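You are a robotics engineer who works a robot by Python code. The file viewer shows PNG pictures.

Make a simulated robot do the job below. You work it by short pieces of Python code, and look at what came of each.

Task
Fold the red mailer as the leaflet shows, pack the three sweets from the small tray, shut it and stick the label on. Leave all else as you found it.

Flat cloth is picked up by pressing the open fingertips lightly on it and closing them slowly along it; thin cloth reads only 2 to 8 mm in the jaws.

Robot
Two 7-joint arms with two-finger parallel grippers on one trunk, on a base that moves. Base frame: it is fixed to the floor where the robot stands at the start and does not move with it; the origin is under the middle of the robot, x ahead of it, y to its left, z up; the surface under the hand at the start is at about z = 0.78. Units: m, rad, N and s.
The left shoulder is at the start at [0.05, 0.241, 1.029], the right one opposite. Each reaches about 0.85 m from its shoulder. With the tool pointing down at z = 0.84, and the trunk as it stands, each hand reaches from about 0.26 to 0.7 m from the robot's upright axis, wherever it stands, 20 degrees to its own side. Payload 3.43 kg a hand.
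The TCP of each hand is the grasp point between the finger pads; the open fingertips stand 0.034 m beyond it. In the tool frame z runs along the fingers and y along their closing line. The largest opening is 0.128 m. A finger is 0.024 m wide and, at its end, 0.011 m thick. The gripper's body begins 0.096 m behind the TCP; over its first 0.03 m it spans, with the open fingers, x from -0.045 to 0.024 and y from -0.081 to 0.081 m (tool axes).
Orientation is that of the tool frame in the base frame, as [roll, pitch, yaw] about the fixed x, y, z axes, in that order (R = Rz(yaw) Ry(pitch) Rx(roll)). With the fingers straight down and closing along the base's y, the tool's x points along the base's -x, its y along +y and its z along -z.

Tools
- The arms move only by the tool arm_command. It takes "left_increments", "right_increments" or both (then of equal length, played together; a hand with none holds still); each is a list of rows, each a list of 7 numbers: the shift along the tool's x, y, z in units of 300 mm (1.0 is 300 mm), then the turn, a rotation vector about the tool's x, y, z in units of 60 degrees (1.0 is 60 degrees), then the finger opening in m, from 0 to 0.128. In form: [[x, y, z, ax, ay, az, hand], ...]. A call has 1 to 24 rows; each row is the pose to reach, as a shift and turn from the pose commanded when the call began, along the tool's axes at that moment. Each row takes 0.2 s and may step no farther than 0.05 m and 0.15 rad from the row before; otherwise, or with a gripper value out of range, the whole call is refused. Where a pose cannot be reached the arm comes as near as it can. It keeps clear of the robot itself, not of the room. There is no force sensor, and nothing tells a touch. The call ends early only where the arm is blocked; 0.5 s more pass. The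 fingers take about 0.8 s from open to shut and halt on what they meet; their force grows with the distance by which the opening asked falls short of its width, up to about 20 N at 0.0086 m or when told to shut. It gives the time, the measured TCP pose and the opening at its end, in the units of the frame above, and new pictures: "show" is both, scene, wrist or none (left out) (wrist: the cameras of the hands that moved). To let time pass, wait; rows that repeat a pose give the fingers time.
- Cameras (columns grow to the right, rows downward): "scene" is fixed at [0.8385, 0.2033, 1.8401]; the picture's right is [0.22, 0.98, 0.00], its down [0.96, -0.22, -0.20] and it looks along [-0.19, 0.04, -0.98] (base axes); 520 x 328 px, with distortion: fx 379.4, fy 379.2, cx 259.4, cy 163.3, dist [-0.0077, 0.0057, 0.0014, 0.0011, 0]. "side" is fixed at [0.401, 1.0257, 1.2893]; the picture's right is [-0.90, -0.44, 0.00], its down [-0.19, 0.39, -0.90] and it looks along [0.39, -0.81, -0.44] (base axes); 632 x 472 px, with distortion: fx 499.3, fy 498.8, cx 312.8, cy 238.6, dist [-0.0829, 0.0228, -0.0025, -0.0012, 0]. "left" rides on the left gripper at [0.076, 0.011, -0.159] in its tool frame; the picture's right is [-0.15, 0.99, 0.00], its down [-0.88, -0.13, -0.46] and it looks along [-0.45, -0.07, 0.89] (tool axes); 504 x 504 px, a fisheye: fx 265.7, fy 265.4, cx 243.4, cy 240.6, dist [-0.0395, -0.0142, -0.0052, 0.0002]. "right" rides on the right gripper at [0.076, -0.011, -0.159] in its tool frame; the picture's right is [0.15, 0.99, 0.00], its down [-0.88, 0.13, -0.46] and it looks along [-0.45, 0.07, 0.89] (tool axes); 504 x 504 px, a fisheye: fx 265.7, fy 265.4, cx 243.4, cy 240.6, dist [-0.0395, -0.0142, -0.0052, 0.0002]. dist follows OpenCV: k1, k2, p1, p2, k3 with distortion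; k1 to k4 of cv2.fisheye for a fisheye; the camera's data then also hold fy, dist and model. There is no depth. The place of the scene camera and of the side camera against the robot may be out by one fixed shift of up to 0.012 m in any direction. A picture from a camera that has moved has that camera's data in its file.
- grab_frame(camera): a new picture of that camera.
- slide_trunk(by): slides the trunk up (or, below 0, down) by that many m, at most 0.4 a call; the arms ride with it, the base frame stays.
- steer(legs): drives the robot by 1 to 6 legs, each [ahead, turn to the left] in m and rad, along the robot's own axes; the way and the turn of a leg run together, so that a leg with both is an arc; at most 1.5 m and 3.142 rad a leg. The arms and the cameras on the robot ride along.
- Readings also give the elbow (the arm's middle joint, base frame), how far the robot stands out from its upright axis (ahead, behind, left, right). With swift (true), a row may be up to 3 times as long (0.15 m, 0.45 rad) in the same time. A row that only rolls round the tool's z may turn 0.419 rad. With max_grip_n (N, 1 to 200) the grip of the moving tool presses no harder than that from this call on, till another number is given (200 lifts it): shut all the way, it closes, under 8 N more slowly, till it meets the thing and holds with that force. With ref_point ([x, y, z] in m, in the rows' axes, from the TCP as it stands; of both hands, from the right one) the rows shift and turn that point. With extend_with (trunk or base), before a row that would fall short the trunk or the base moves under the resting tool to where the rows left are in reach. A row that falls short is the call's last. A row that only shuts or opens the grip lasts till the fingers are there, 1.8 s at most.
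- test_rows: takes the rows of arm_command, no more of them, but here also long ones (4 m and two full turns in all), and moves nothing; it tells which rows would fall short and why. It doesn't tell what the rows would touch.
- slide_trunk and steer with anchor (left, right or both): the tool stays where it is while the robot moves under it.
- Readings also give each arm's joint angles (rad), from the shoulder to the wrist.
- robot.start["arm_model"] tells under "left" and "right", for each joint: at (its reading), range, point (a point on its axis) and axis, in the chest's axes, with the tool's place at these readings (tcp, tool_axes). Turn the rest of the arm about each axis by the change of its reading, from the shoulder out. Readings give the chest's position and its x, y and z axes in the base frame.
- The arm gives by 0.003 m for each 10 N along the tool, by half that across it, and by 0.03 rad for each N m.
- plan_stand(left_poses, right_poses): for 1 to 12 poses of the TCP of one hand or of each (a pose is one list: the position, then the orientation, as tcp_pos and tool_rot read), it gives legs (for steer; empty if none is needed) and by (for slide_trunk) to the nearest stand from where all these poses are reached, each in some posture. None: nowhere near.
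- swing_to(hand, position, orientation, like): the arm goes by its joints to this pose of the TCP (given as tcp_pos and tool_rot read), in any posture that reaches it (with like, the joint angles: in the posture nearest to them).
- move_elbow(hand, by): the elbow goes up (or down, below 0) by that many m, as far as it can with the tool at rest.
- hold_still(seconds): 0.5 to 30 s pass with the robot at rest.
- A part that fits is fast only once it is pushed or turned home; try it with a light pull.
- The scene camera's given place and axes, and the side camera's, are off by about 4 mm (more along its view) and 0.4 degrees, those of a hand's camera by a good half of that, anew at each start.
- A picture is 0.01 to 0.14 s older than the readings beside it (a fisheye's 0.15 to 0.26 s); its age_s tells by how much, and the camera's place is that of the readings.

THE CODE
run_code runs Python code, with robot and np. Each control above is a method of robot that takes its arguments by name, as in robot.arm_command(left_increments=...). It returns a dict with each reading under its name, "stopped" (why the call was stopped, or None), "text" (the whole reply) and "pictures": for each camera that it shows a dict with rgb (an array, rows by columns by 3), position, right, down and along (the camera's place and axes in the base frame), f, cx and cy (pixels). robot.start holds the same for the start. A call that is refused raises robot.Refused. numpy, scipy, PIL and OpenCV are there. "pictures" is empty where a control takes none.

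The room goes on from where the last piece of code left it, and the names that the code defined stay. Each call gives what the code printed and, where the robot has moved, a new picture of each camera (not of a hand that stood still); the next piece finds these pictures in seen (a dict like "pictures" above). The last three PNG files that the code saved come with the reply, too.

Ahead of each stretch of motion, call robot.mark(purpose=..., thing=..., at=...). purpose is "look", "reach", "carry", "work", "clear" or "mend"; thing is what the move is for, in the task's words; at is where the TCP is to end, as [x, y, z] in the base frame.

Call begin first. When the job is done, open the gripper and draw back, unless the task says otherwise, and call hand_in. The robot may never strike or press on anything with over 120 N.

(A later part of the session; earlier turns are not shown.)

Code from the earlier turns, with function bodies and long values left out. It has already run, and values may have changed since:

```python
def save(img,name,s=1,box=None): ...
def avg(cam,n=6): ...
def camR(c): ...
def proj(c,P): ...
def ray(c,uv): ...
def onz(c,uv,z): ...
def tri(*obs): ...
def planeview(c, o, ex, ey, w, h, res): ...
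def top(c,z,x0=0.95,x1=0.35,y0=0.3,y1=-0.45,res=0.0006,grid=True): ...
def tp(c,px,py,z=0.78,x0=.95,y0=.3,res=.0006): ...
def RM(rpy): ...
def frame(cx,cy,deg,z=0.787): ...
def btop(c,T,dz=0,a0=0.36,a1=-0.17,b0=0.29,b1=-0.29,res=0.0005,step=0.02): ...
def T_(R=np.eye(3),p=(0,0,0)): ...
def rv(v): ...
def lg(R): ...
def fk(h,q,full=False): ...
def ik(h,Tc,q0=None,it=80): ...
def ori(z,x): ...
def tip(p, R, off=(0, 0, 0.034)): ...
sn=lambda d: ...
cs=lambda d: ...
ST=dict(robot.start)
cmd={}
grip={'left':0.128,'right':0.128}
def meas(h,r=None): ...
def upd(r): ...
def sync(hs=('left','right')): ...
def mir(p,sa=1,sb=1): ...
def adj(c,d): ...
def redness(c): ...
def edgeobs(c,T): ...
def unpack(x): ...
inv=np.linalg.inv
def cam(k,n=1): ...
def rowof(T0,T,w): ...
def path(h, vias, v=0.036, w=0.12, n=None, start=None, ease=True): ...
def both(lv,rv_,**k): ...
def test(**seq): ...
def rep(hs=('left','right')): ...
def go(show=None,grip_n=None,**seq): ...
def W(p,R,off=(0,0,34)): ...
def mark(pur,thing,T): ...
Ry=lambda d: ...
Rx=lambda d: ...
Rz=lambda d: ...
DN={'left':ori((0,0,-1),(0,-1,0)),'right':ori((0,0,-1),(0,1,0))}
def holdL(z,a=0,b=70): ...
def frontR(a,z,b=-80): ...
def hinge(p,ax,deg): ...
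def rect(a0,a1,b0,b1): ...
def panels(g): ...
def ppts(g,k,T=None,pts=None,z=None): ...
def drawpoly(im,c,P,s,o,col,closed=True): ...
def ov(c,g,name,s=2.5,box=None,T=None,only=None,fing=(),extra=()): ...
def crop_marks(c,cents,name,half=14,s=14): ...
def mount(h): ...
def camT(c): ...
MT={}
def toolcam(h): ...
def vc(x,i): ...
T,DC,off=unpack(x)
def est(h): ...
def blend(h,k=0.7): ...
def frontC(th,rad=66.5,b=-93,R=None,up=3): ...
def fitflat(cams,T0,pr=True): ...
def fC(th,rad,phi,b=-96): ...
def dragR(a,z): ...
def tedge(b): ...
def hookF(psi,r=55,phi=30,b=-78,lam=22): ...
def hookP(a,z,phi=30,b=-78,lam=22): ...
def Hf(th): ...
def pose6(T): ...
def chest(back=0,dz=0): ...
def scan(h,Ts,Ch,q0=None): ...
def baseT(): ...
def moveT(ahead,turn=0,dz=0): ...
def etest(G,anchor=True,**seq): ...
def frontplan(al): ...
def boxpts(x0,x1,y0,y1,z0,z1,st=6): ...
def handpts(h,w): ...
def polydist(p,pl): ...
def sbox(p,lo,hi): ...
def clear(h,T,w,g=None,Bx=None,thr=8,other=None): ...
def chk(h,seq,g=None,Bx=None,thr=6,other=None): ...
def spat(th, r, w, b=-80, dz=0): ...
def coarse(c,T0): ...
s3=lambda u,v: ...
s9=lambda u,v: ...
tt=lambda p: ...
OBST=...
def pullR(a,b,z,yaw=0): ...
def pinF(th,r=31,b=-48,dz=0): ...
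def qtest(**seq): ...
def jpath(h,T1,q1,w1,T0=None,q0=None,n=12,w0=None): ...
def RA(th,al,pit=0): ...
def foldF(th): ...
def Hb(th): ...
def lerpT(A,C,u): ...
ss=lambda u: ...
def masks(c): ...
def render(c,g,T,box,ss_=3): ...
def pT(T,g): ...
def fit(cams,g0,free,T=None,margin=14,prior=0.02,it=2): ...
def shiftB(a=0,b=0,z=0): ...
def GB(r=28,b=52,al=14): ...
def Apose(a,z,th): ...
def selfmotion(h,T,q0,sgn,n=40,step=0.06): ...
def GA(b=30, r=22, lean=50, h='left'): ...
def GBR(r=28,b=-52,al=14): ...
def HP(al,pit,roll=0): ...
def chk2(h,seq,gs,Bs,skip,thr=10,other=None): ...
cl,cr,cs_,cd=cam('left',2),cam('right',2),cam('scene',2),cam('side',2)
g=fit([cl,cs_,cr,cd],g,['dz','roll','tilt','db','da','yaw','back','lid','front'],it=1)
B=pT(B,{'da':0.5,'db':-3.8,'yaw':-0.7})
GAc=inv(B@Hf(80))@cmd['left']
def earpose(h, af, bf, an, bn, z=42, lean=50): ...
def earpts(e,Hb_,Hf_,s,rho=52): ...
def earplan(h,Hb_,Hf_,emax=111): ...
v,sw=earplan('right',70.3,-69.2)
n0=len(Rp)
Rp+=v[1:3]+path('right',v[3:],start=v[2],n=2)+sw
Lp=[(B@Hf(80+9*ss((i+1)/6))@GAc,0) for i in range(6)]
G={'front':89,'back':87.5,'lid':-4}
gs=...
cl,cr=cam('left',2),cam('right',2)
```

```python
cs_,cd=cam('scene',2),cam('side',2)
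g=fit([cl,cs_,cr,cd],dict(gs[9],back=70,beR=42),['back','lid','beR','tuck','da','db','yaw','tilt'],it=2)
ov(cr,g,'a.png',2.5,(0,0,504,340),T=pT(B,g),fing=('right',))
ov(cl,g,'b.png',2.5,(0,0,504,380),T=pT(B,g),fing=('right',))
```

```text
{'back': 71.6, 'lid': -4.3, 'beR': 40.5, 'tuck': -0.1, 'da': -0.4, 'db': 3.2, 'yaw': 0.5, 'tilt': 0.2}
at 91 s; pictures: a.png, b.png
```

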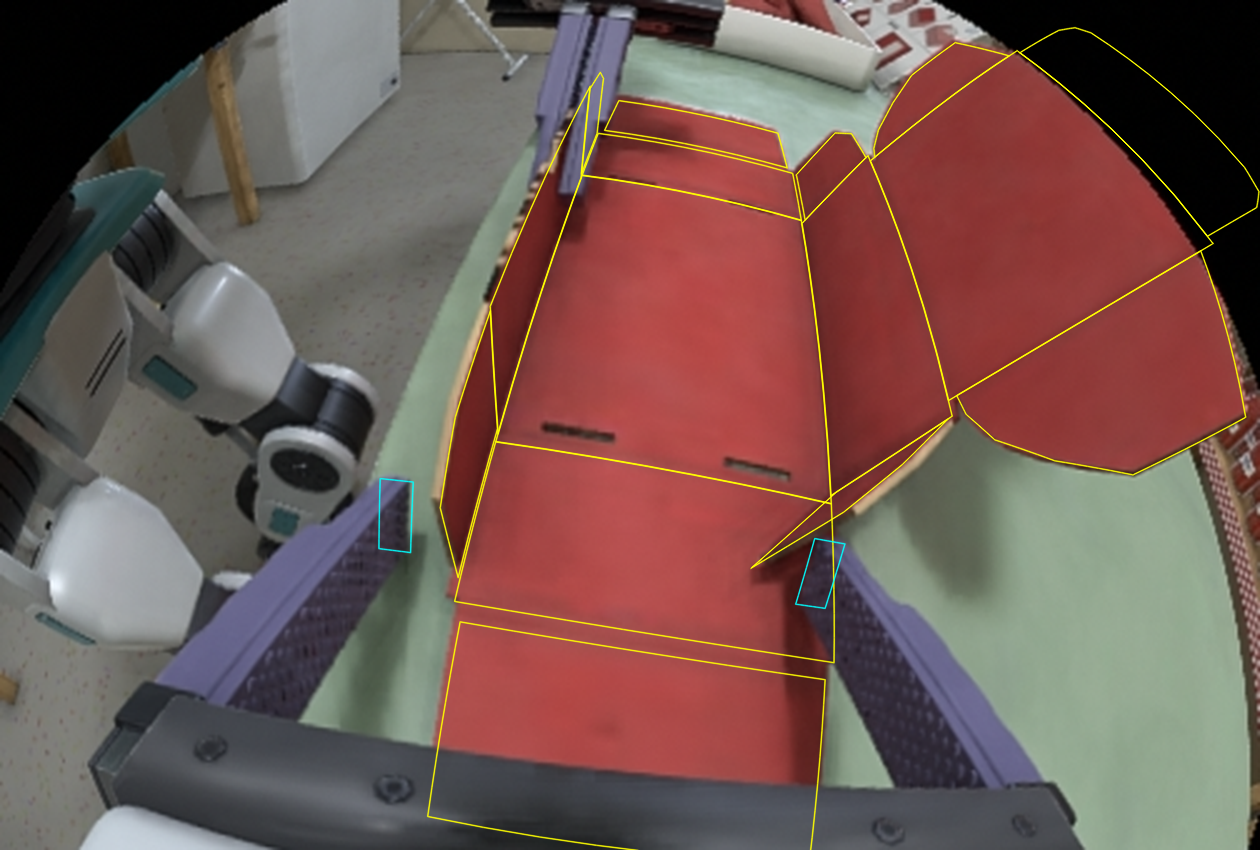

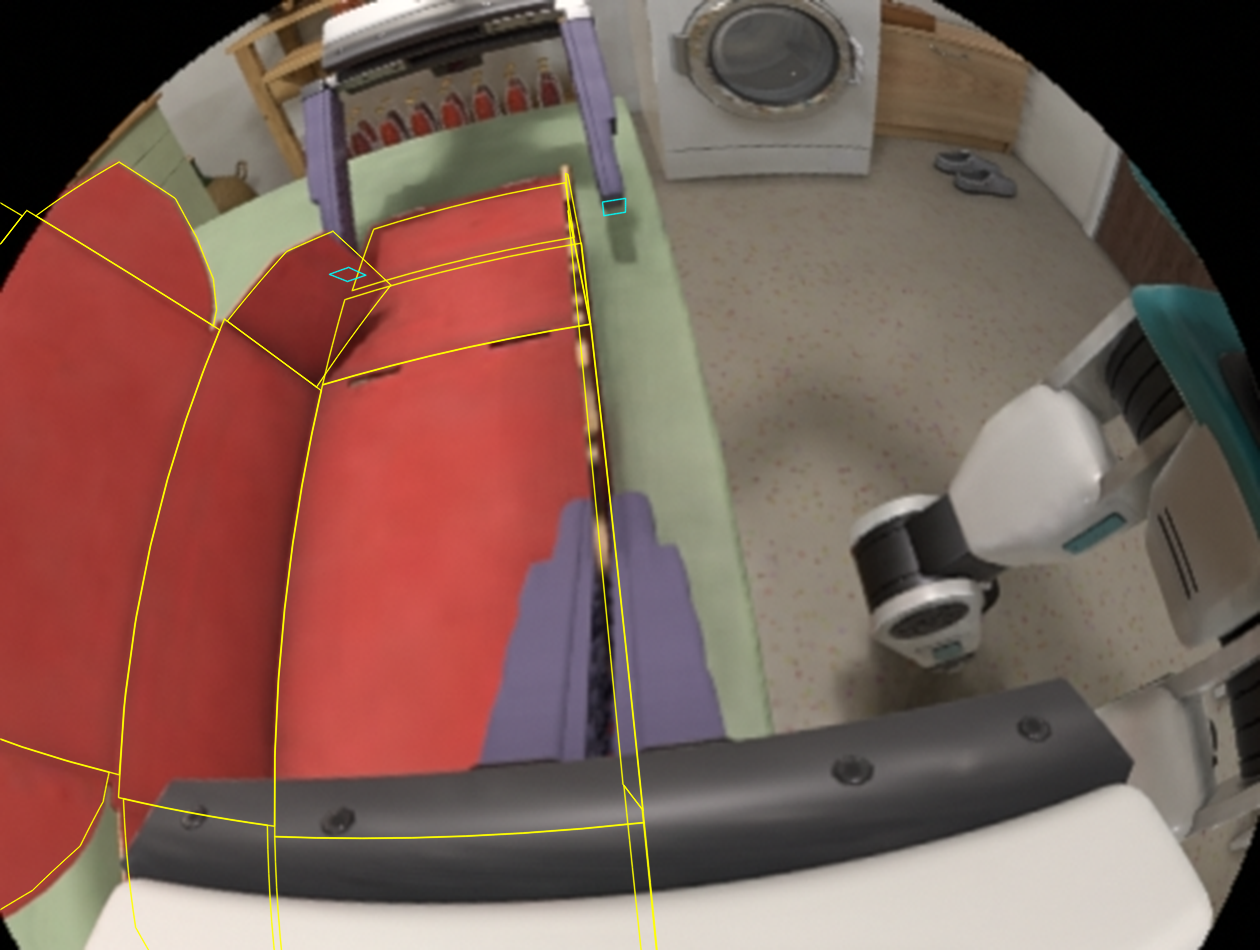

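```python
B=pT(B,{'da':-0.2,'db':2.5,'yaw':0.4});GAc=inv(B@Hf(89))@cmd['left']
def stickB(th,r,b,roll,off=0,lean=58):
    # leading corner of the closed fingers' near face, behind the back wall
    R=Ry(roll)@Rx(lean)@DN['right']
    return (W((68.5+r*cs(th)+(1.5+off)*sn(th),b,1.5+r*sn(th)-(1.5+off)*cs(th)),R,(12,-11,33.5)),0.0)
Rp=path('right',[earpose('right',62,-176,-62,-180),(W((70,-186,46),Ry(8)@Rx(55)@DN['right'],(12,0,33.5)),.06),stickB(58,56,-182,25,10)])
chk2('right',Rp,{'front':89,'back':62,'lid':-5,'beR':15},B,(),8)
mark('mend','red mailer: back wall',Rp[-1][0])
r=go(right=Rp)
cl,cr,cs_,cd=cam('left',2),cam('right',2),cam('scene',2),cam('side',2)
g=fit([cl,cs_,cr,cd],{'front':89,'back':62,'lid':-5,'beR':15},['back','lid','beR'],it=2)
ov(cr,g,'a.png',2.5,(0,0,504,340),T=pT(B,g),fing=('right',))
```

```text
right 0 f+/beR:2.3 f-/feR:3.2
t: 93.0
left_tcp_pos: [0.4351, -0.0755, 0.8361]
left_tool_rot: [-3.113, -0.875, -1.887]
left_gripper_width: 0.0027
left_joint angles: [1.372, 0.852, -1.82, 1.946, -1.169, 0.525, -0.915]
left_elbow: [0.4293, 0.3782, 1.0861]
right_tcp_pos: [0.5236, -0.3839, 0.8327]
right_tool_rot: [-2.582, -0.914, 0.803]
right_gripper_width: 0.0124
right_joint angles: [1.23, 0.445, -1.356, 0.222, -0.778, 1.756, -1.644]
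right_elbow: [0.2651, -0.428, 1.0433]
right hand out of reach, approached as far as the arm can: row 6 (row 6: the arm is stretched; short by 0.007 m and 0.035 rad)
right joints allow a turn about the tool's z of: [4.712, -1.396]
trunk travel left (down, up): [-0.306, 0.096]
robot x, y, heading: [0.0502, 0.0039, -0.275]
stands out: [0.652, 0.28, 0.528, 0.494]
chest position: [0.0494, 0.0035, 1.134]
chest axes: [[0.9632, -0.2689, 0.0001], [0.2689, 0.9632, -0.0001], [-0.0001, 0.0001, 1.0]]
left tcp [-71.2  49.2  55.4] err [-1.3  0.4  1.7] rot [-0.3 -0.1  0.4] w 0.0027 q [ 1.37  0.85 -1.82  1.95 -1.17  0.52 -0.92] elb [-213.  480.  305.]
right tcp [ 106.  -218.3   52. ] err [-15.1  -1.5   6.9] rot [-1.1 -6.1  0.3] w 0.0124 q [ 1.23  0.44 -1.36  0.22 -0.78  1.76 -1.64] elb [-127. -338.  263.]
Traceback (most recent call last):
  File "code72", line 10, in <module>
    r=go(right=Rp)
  File "code11", line 43, in go
    print(r['text']);rep();raise RuntimeError('call ended early')
                           ^^^^^^^^^^^^^^^^^^^^^^^^^^^^^^^^^^^^^^
RuntimeError: call ended early
at 93 s; pictures: scene, right, side
```

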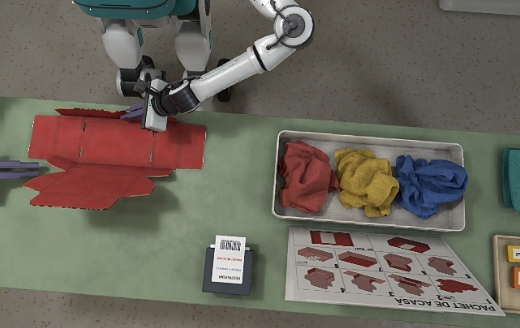

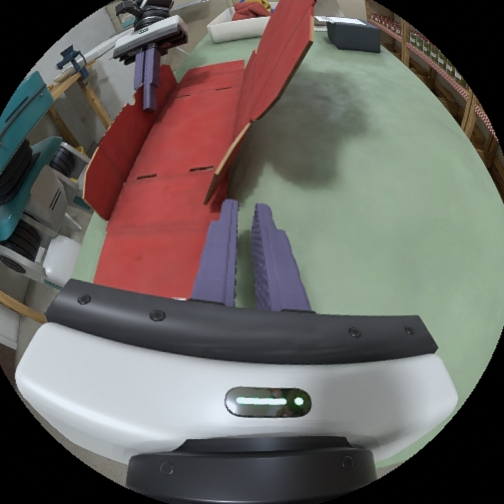

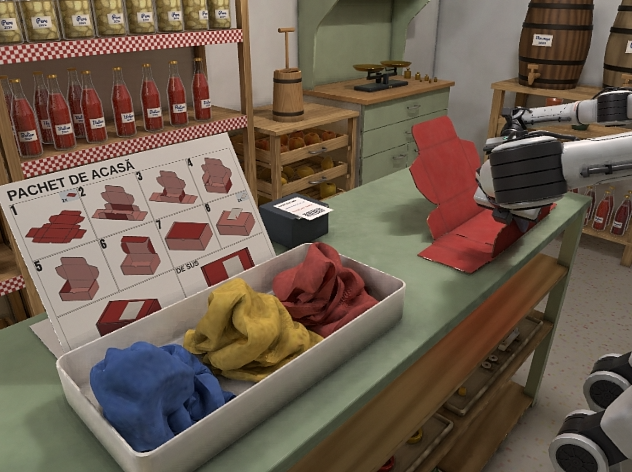

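```python
cmd['right']=est('right');grip['right']=0.0124
cl,cr,cs_,cd=cam('left',2),cam('right',2),cam('scene',2),cam('side',2)
g=fit([cl,cs_,cr,cd],{'front':89,'back':62,'lid':-5,'beR':15},['back','lid','beR','tuck','wR'],it=2)
ov(cr,g,'a.png',2.5,(0,0,504,340),T=pT(B,g),fing=('right',))
```

```text
{'back': 61.8, 'lid': -4.8, 'beR': 16.8, 'tuck': 1.8, 'wR': 0.1}
at 93 s; pictures: a.png
```

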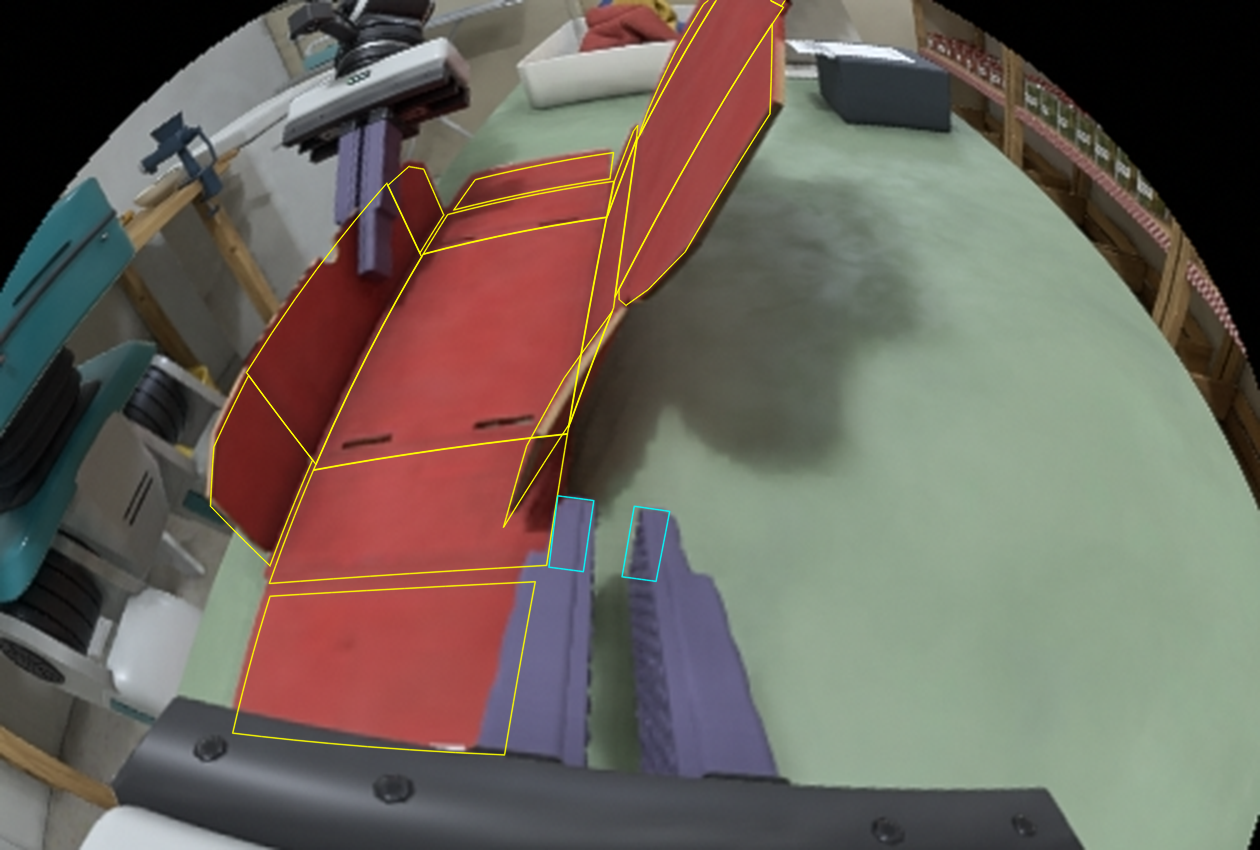

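```python
G={'front':89,'back':62,'lid':-4.8,'beR':17}
B3=shiftB(-16,25,0)
def pinB(Bx,th,r,b,al=18,dn=0): return Bx@Hb(th)@T_(p=(0,0,dn/1000))@GBR(r,b,al)
NL=8;Bs=[lerpT(B,B3,ss((i+1)/NL)) for i in range(NL)];fr=[89-27*ss((i+1)/NL) for i in range(NL)]
Lp=[(M@Hf(f)@GAc,0) for M,f in zip(Bs,fr)]
Rp=path('right',[(pinB(B3,68,48,-185,18,6),.066),(pinB(B3,66,36,-120,18,4),.06),(pinB(B3,68,27,-62),.04)],v=0.028);n0=len(Rp)
chk2('right',Rp,[dict(G,front=f) for f in fr],Bs,(),8)
Rf=[(pinB(B3,t,27,-62),w) for t,w in((72,.02),(77,0),(83,0),(90,0),(97,0),(103,0),(108,0),(112,0),(115,0),(116,0))]
chk2('right',Rf[-1:],{'front':62,'back':116,'lid':14},B3,('back','beR','lid','wR'),12);chk2('left',Lp[-1:],{'front':62,'back':116,'lid':16},B3,('front','feL'),25)
test(left=Lp,right=Rp+Rf);print(n0,tt(B3[:3,3]))
```

```text
right 7 f-/beR:7.6
left 0 f+/table:13.9 f+/floor:19.8 f-/table:20.9 f-/floor:19.7 body/lid:13.4 body/tuck:16.6 body/wL:11.9
TEST 18 every row is in reach
8 [99. 56.  0.]
at 93 s; pictures: scene, side
```

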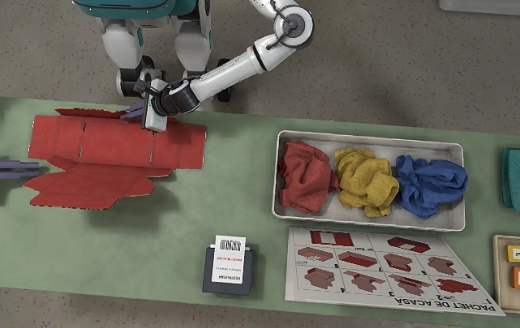

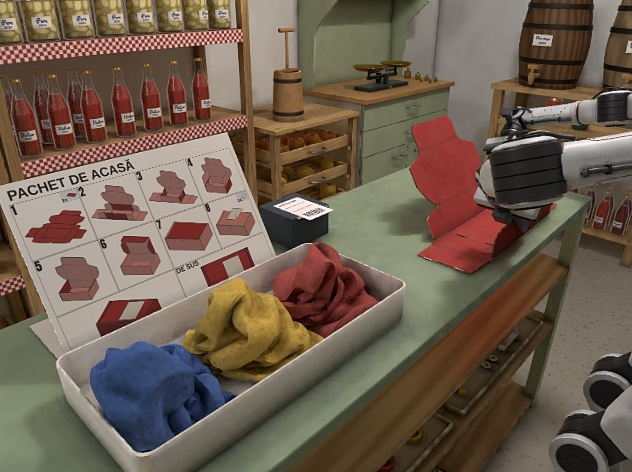

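```python
mark('mend','red mailer: fold the back wall further',Rf[-1][0])
r=go(left=Lp,right=Rp+Rf,show='both');B=B3;Pk=r['pictures']
Rb=[(pinB(B,t,27,-62),w) for t,w in((114,0),(109,0),(103,0),(97,0),(92,0),(89,0),(88,0),(88,.02),(88,.04),(88,.05))]
Lb=[(B@Hf(62+27*ss((i-1)/7))@GAc,0) for i in range(10)]
r=go(left=Lb,right=Rb)
ca,cb,cc=[adj(Pk[k],DC[k]) for k in('left','right','scene')]
gk=fit([ca,cb,cc],{'front':62,'back':116,'lid':10},['lid','tuck','back'],it=1)
cl,cr,cs_,cd=cam('left',2),cam('right',2),cam('scene',2),cam('side',2)
g=fit([cl,cs_,cr,cd],{'front':89,'back':86,'lid':-2,'beR':10},['back','lid','beR','da','db','yaw','tilt'],it=2)
ov(cr,g,'a.png',2.5,(0,0,504,340),T=pT(B,g),fing=('right',))
save(np.hstack([Pk['left']['rgb'],Pk['right']['rgb']]),'b.png')
```

```text
left tcp [-109.7   75.9   47. ] err [-0.3  2.1 -0.4] rot [0.1 0.3 0. ] w 0.0027 q [ 1.15  1.08 -1.8   2.26 -2.34  0.3  -0.36] elb [-283.  519.  281.]
right tcp [ 32.4 -66.2  46.2] err [ 1.3 -1.1  0.8] rot [0.3 0.  0.4] w 0.0028 q [ 0.7   0.82 -1.06  1.48 -0.71  0.81 -2.1 ] elb [-249. -440.  188.]
left tcp [-71.   50.2  53.2] err [-1.   1.4 -0.5] rot [-0.4 -0.2  0. ] w 0.0027 q [ 1.43  0.94 -1.92  2.   -1.08  0.5  -1.03] elb [-217.  473.  318.]
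right tcp [ 71.1 -91.2  48.8] err [ 0.9 -1.1 -1.5] rot [ 0.2 -0.3 -0.1] w 0.05 q [ 0.9   0.73 -1.22  1.24 -0.64  1.01 -1.66] elb [-190. -442.  206.]
{'lid': -3.6, 'tuck': 11.0, 'back': 116.3}
{'back': 73.8, 'lid': -4.9, 'beR': 0.8, 'da': 0.4, 'db': -2.1, 'yaw': -0.0, 'tilt': 0.3}
at 100 s; pictures: scene, right, left, side, a.png, b.png
```

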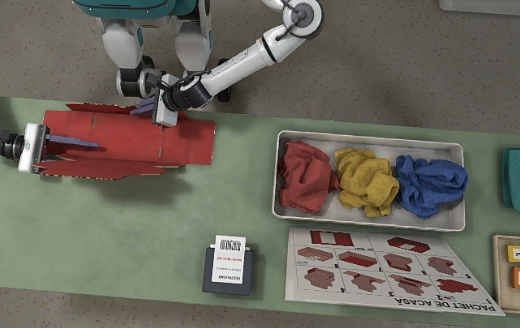

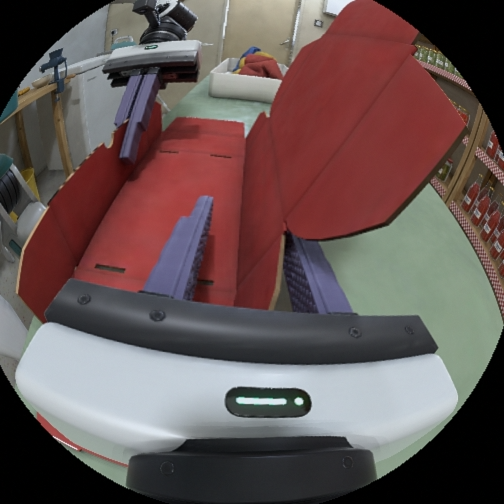

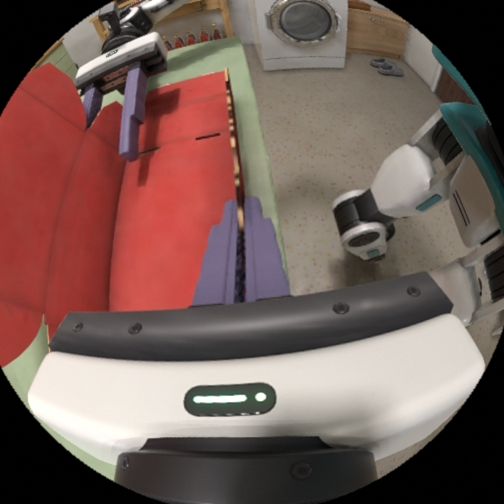

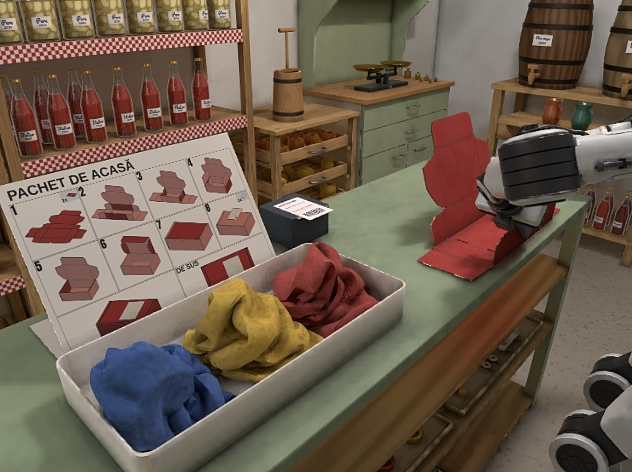

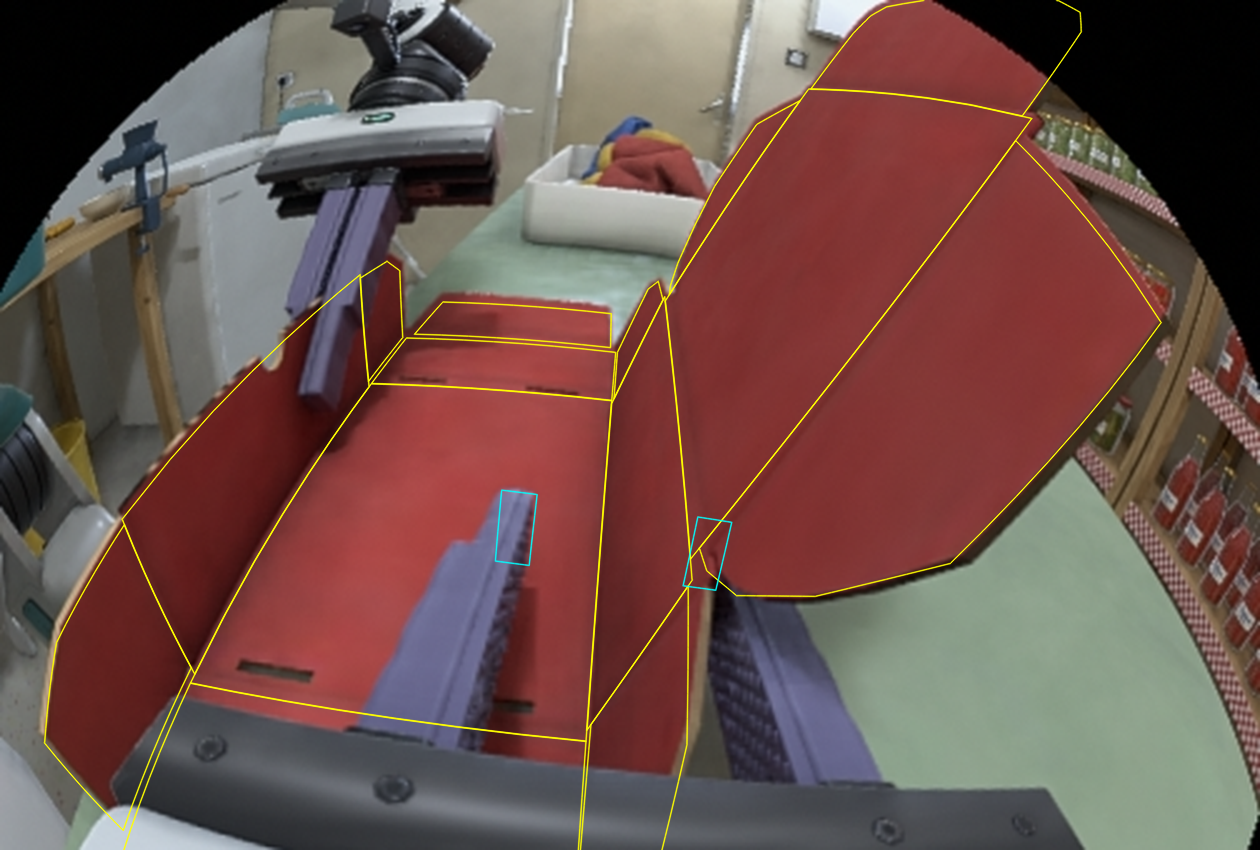

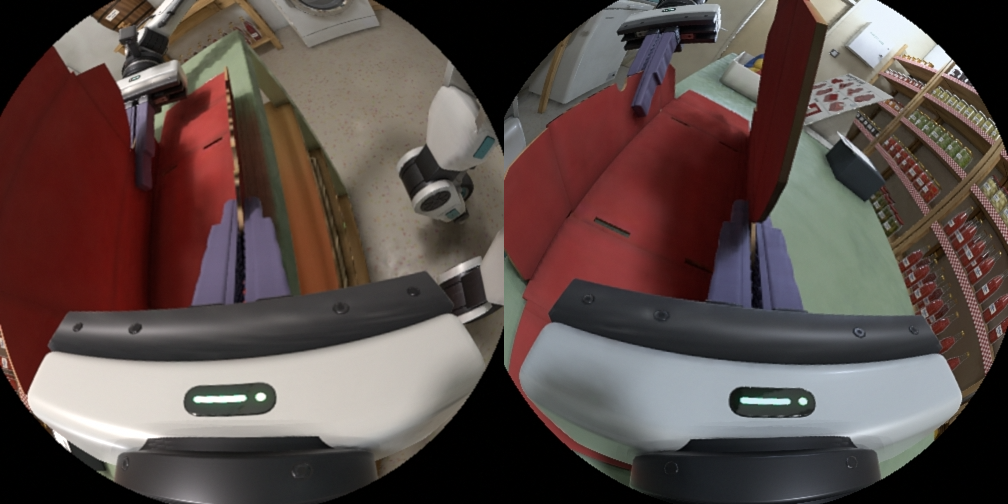

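```python
mark('clear','red mailer: back wall',cmd['right'])
r=go(right=[(cmd['right'].copy(),0.085)])
cl,cr,cs_,cd=cam('left',2),cam('right',2),cam('scene',2),cam('side',2)
g=fit([cl,cs_,cr,cd],g,['back','lid','beR'],it=2)
ov(cr,g,'a.png',2.5,(0,0,504,340),T=pT(B,g),fing=('right',))
```

```text
right tcp [ 71.  -91.1  48.9] err [ 0.8 -1.  -1.4] rot [ 0.2 -0.3 -0.2] w 0.0851 q [ 0.9   0.73 -1.22  1.24 -0.64  1.01 -1.66] elb [-190. -442.  206.]
{'back': 74.5, 'lid': -5.2, 'beR': 2.8}
at 100 s; pictures: scene, right, side, a.png
```

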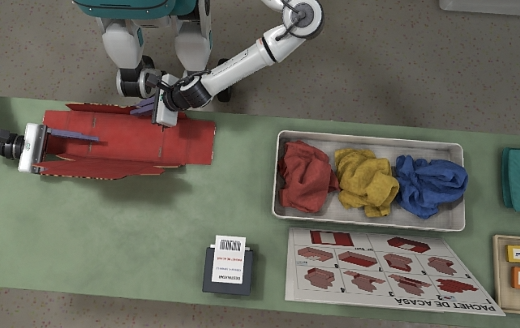

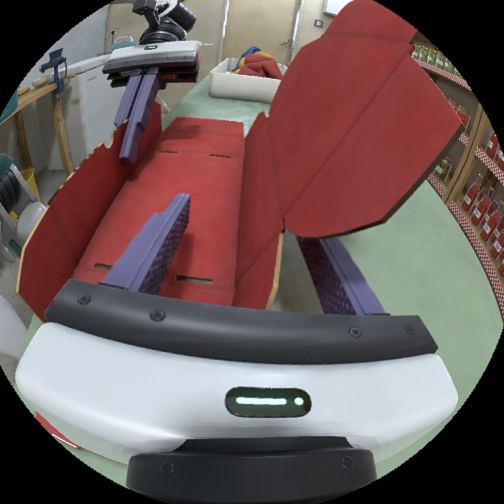

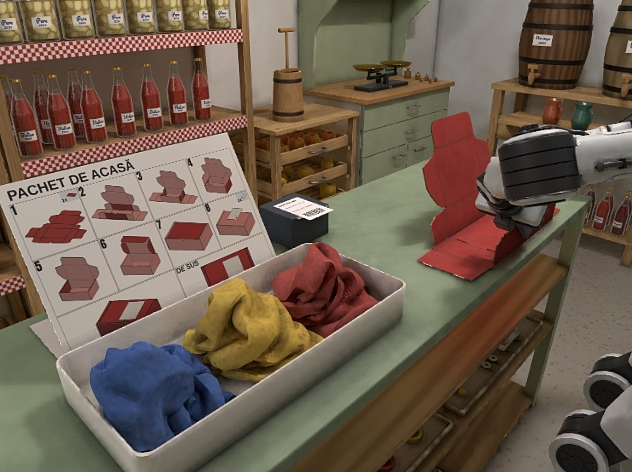

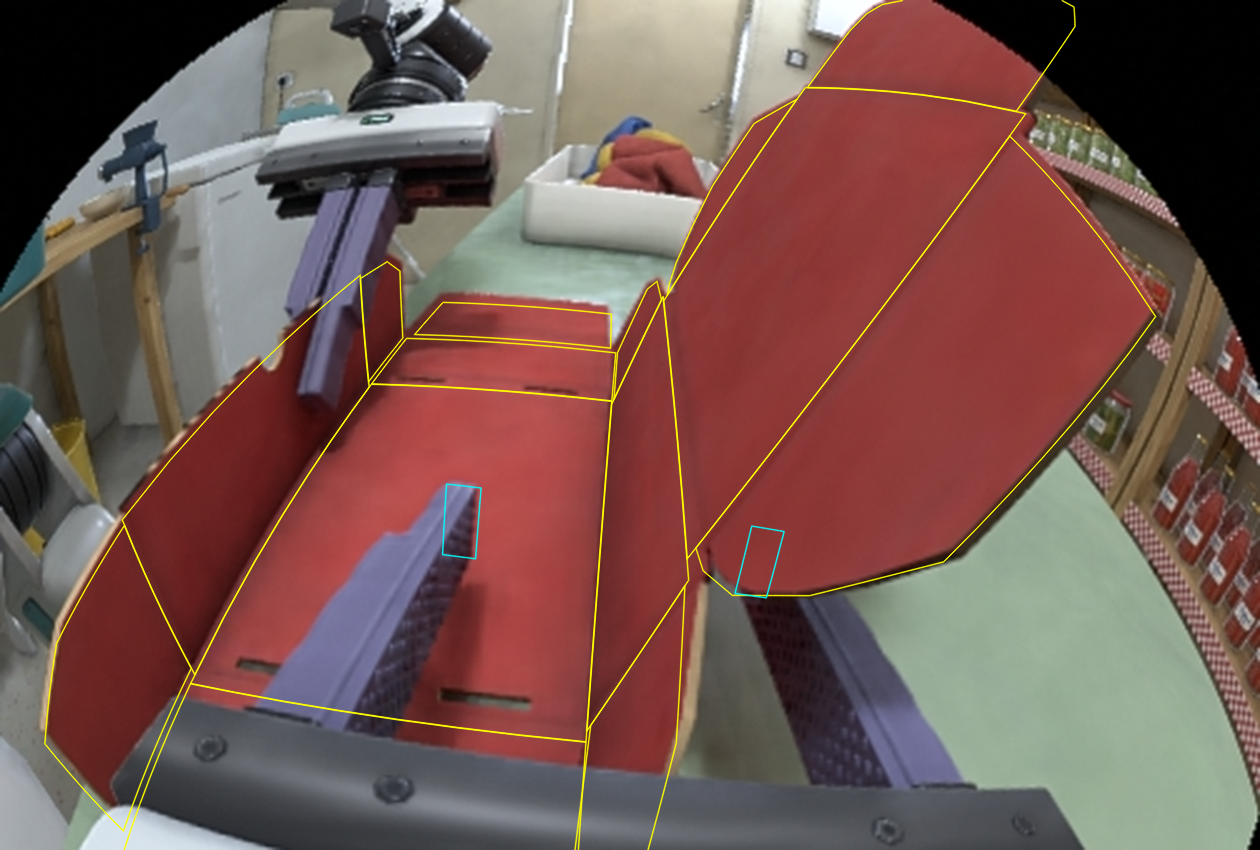

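```python
import inspect
print(DN, OBST.keys())
cs_=cam('scene',3);cd_=cam('side',3);cl_=cam('left',2);cr_=cam('right',2)
save(cs_['rgb'],'a.png',2);save(cd_['rgb'],'b.png',2)
save(np.hstack([cl_['rgb'],cr_['rgb']]),'c.png',1.5)
```

```text
{'left': array([[ 0., -1.,  0.],
       [-1., -0.,  0.],
       [ 0., -0., -1.]]), 'right': array([[ 0.,  1.,  0.],
       [ 1., -0.,  0.],
       [ 0.,  0., -1.]])} dict_keys(['table', 'disp', 'tray', 'leaflet'])
at 100 s; pictures: a.png, b.png, c.png
```

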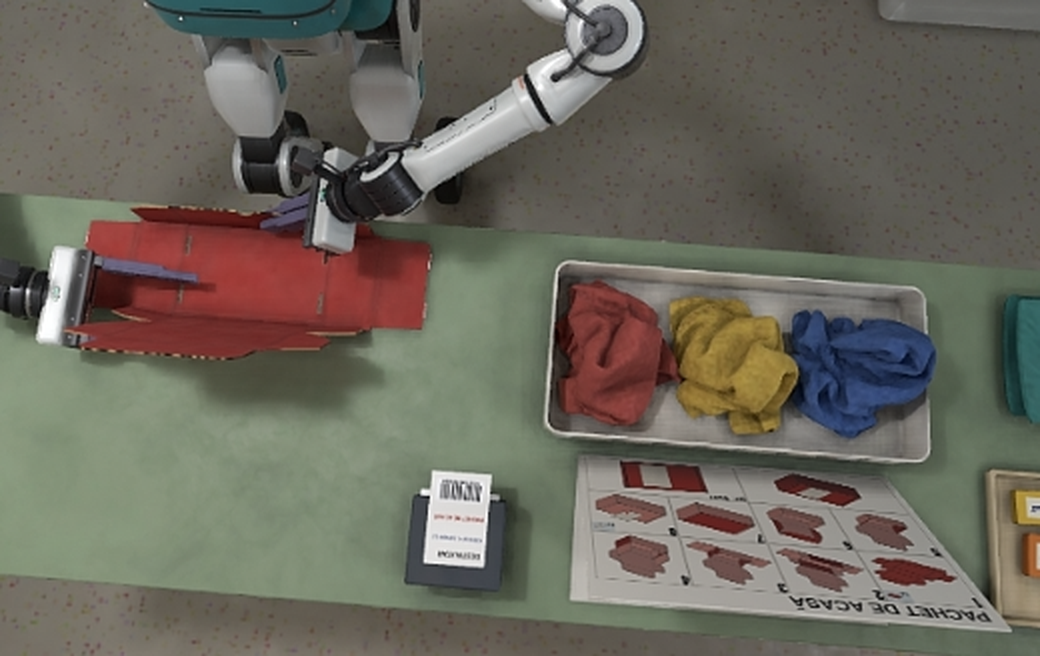

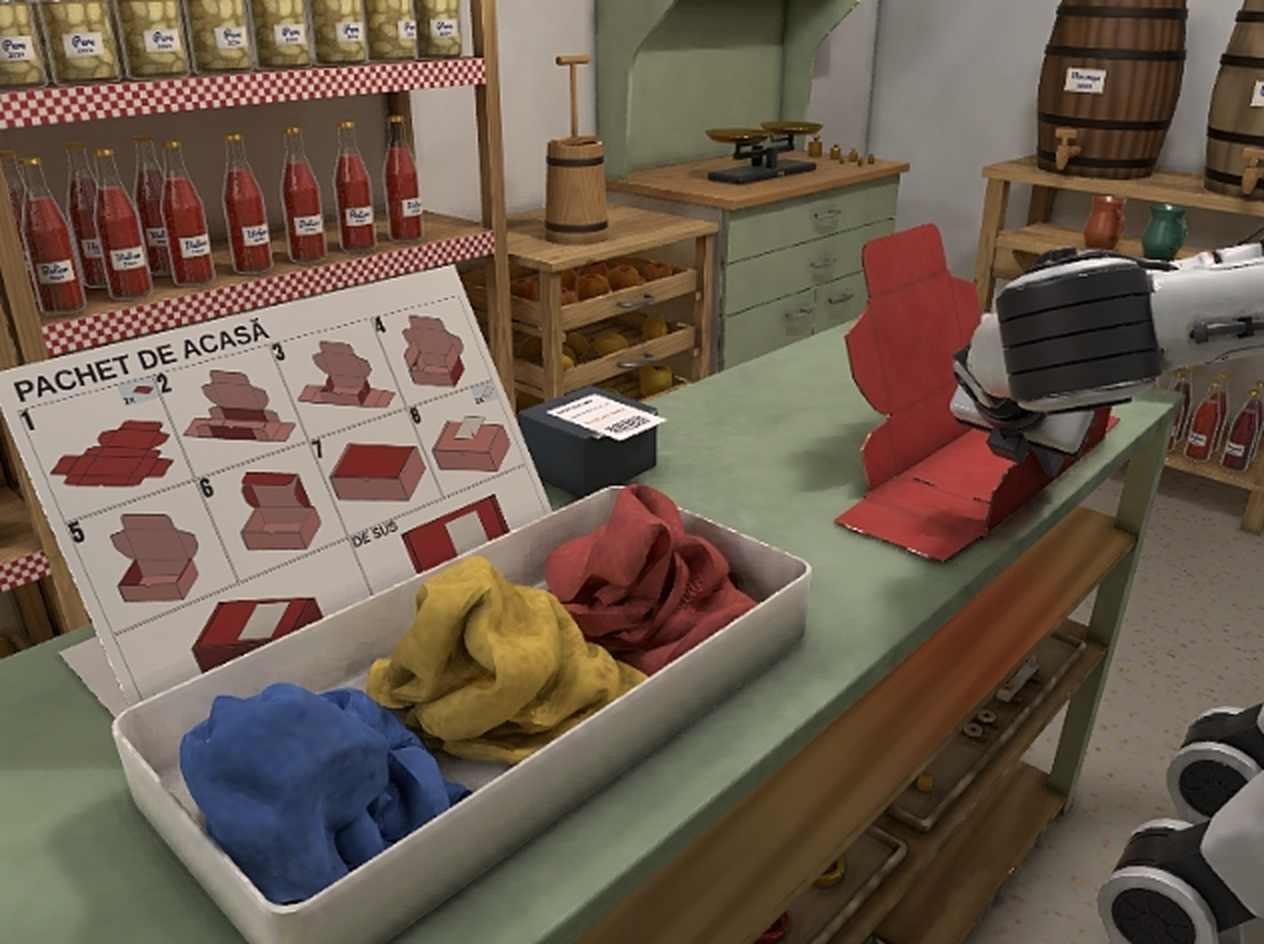

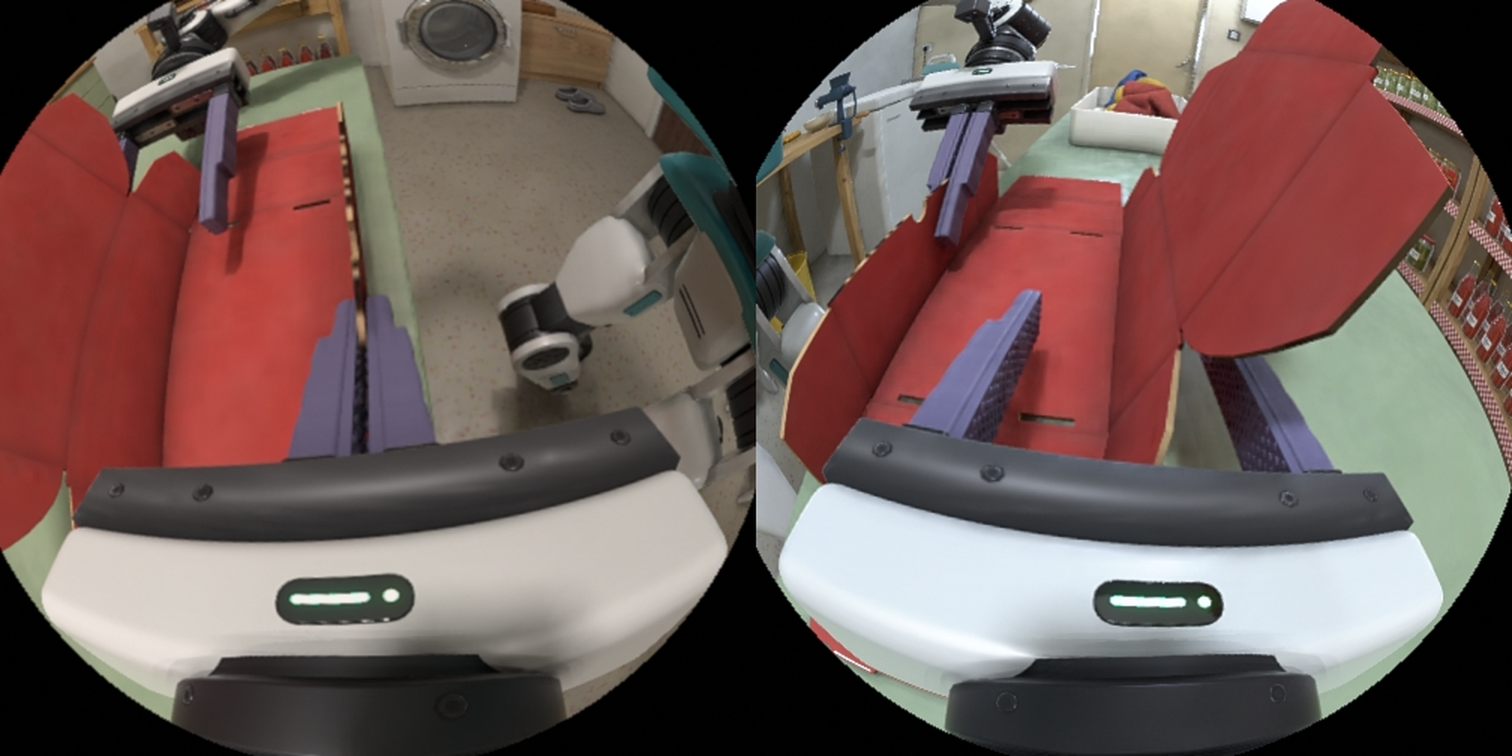

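```python
cd_=cam('side',12);cs_=cam('scene',12)
save(cd_['rgb'],'a.png',5,(0,130,280,350));save(cd_['rgb'],'b.png',14,(200,175,270,245));save(cs_['rgb'][::-1,::-1].copy(),'c.png',6,(5,5,245,110))
print(MT, ST.keys())
```

```text
{'left': array([[-0.14533139, -0.88119548, -0.44985922,  0.07571897],
       [ 0.98938219, -0.12884515, -0.06724444,  0.0092837 ],
       [ 0.00129332, -0.45485543,  0.89056435, -0.15896458],
       [ 0.        ,  0.        ,  0.        ,  1.        ]]), 'right': array([[ 1.45880703e-01, -8.80068476e-01, -4.51883057e-01,
         7.56390468e-02],
       [ 9.89302184e-01,  1.29727585e-01,  6.67228829e-02,
        -1.08276341e-02],
       [-9.90083170e-05, -4.56782476e-01,  8.89578417e-01,
        -1.59344467e-01],
       [ 0.00000000e+00,  0.00000000e+00,  0.00000000e+00,
         1.00000000e+00]])} dict_keys(['stopped', 'text', 't', 'left_tcp_pos', 'left_tool_rot', 'left_gripper_width', 'left_joint angles', 'left_elbow', 'right_tcp_pos', 'right_tool_rot', 'right_gripper_width', 'right_joint angles', 'right_elbow', 'trunk travel left (down, up)', 'robot x, y, heading', 'stands out', 'chest position', 'chest axes', 'pictures', 'arm_model', 'stopped in leg 1', "left joints allow a turn about the tool's z of", "right joints allow a turn about the tool's z of", 'right hand out of reach, approached as far as the arm can'])
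at 100 s; pictures: a.png, b.png, c.png
```

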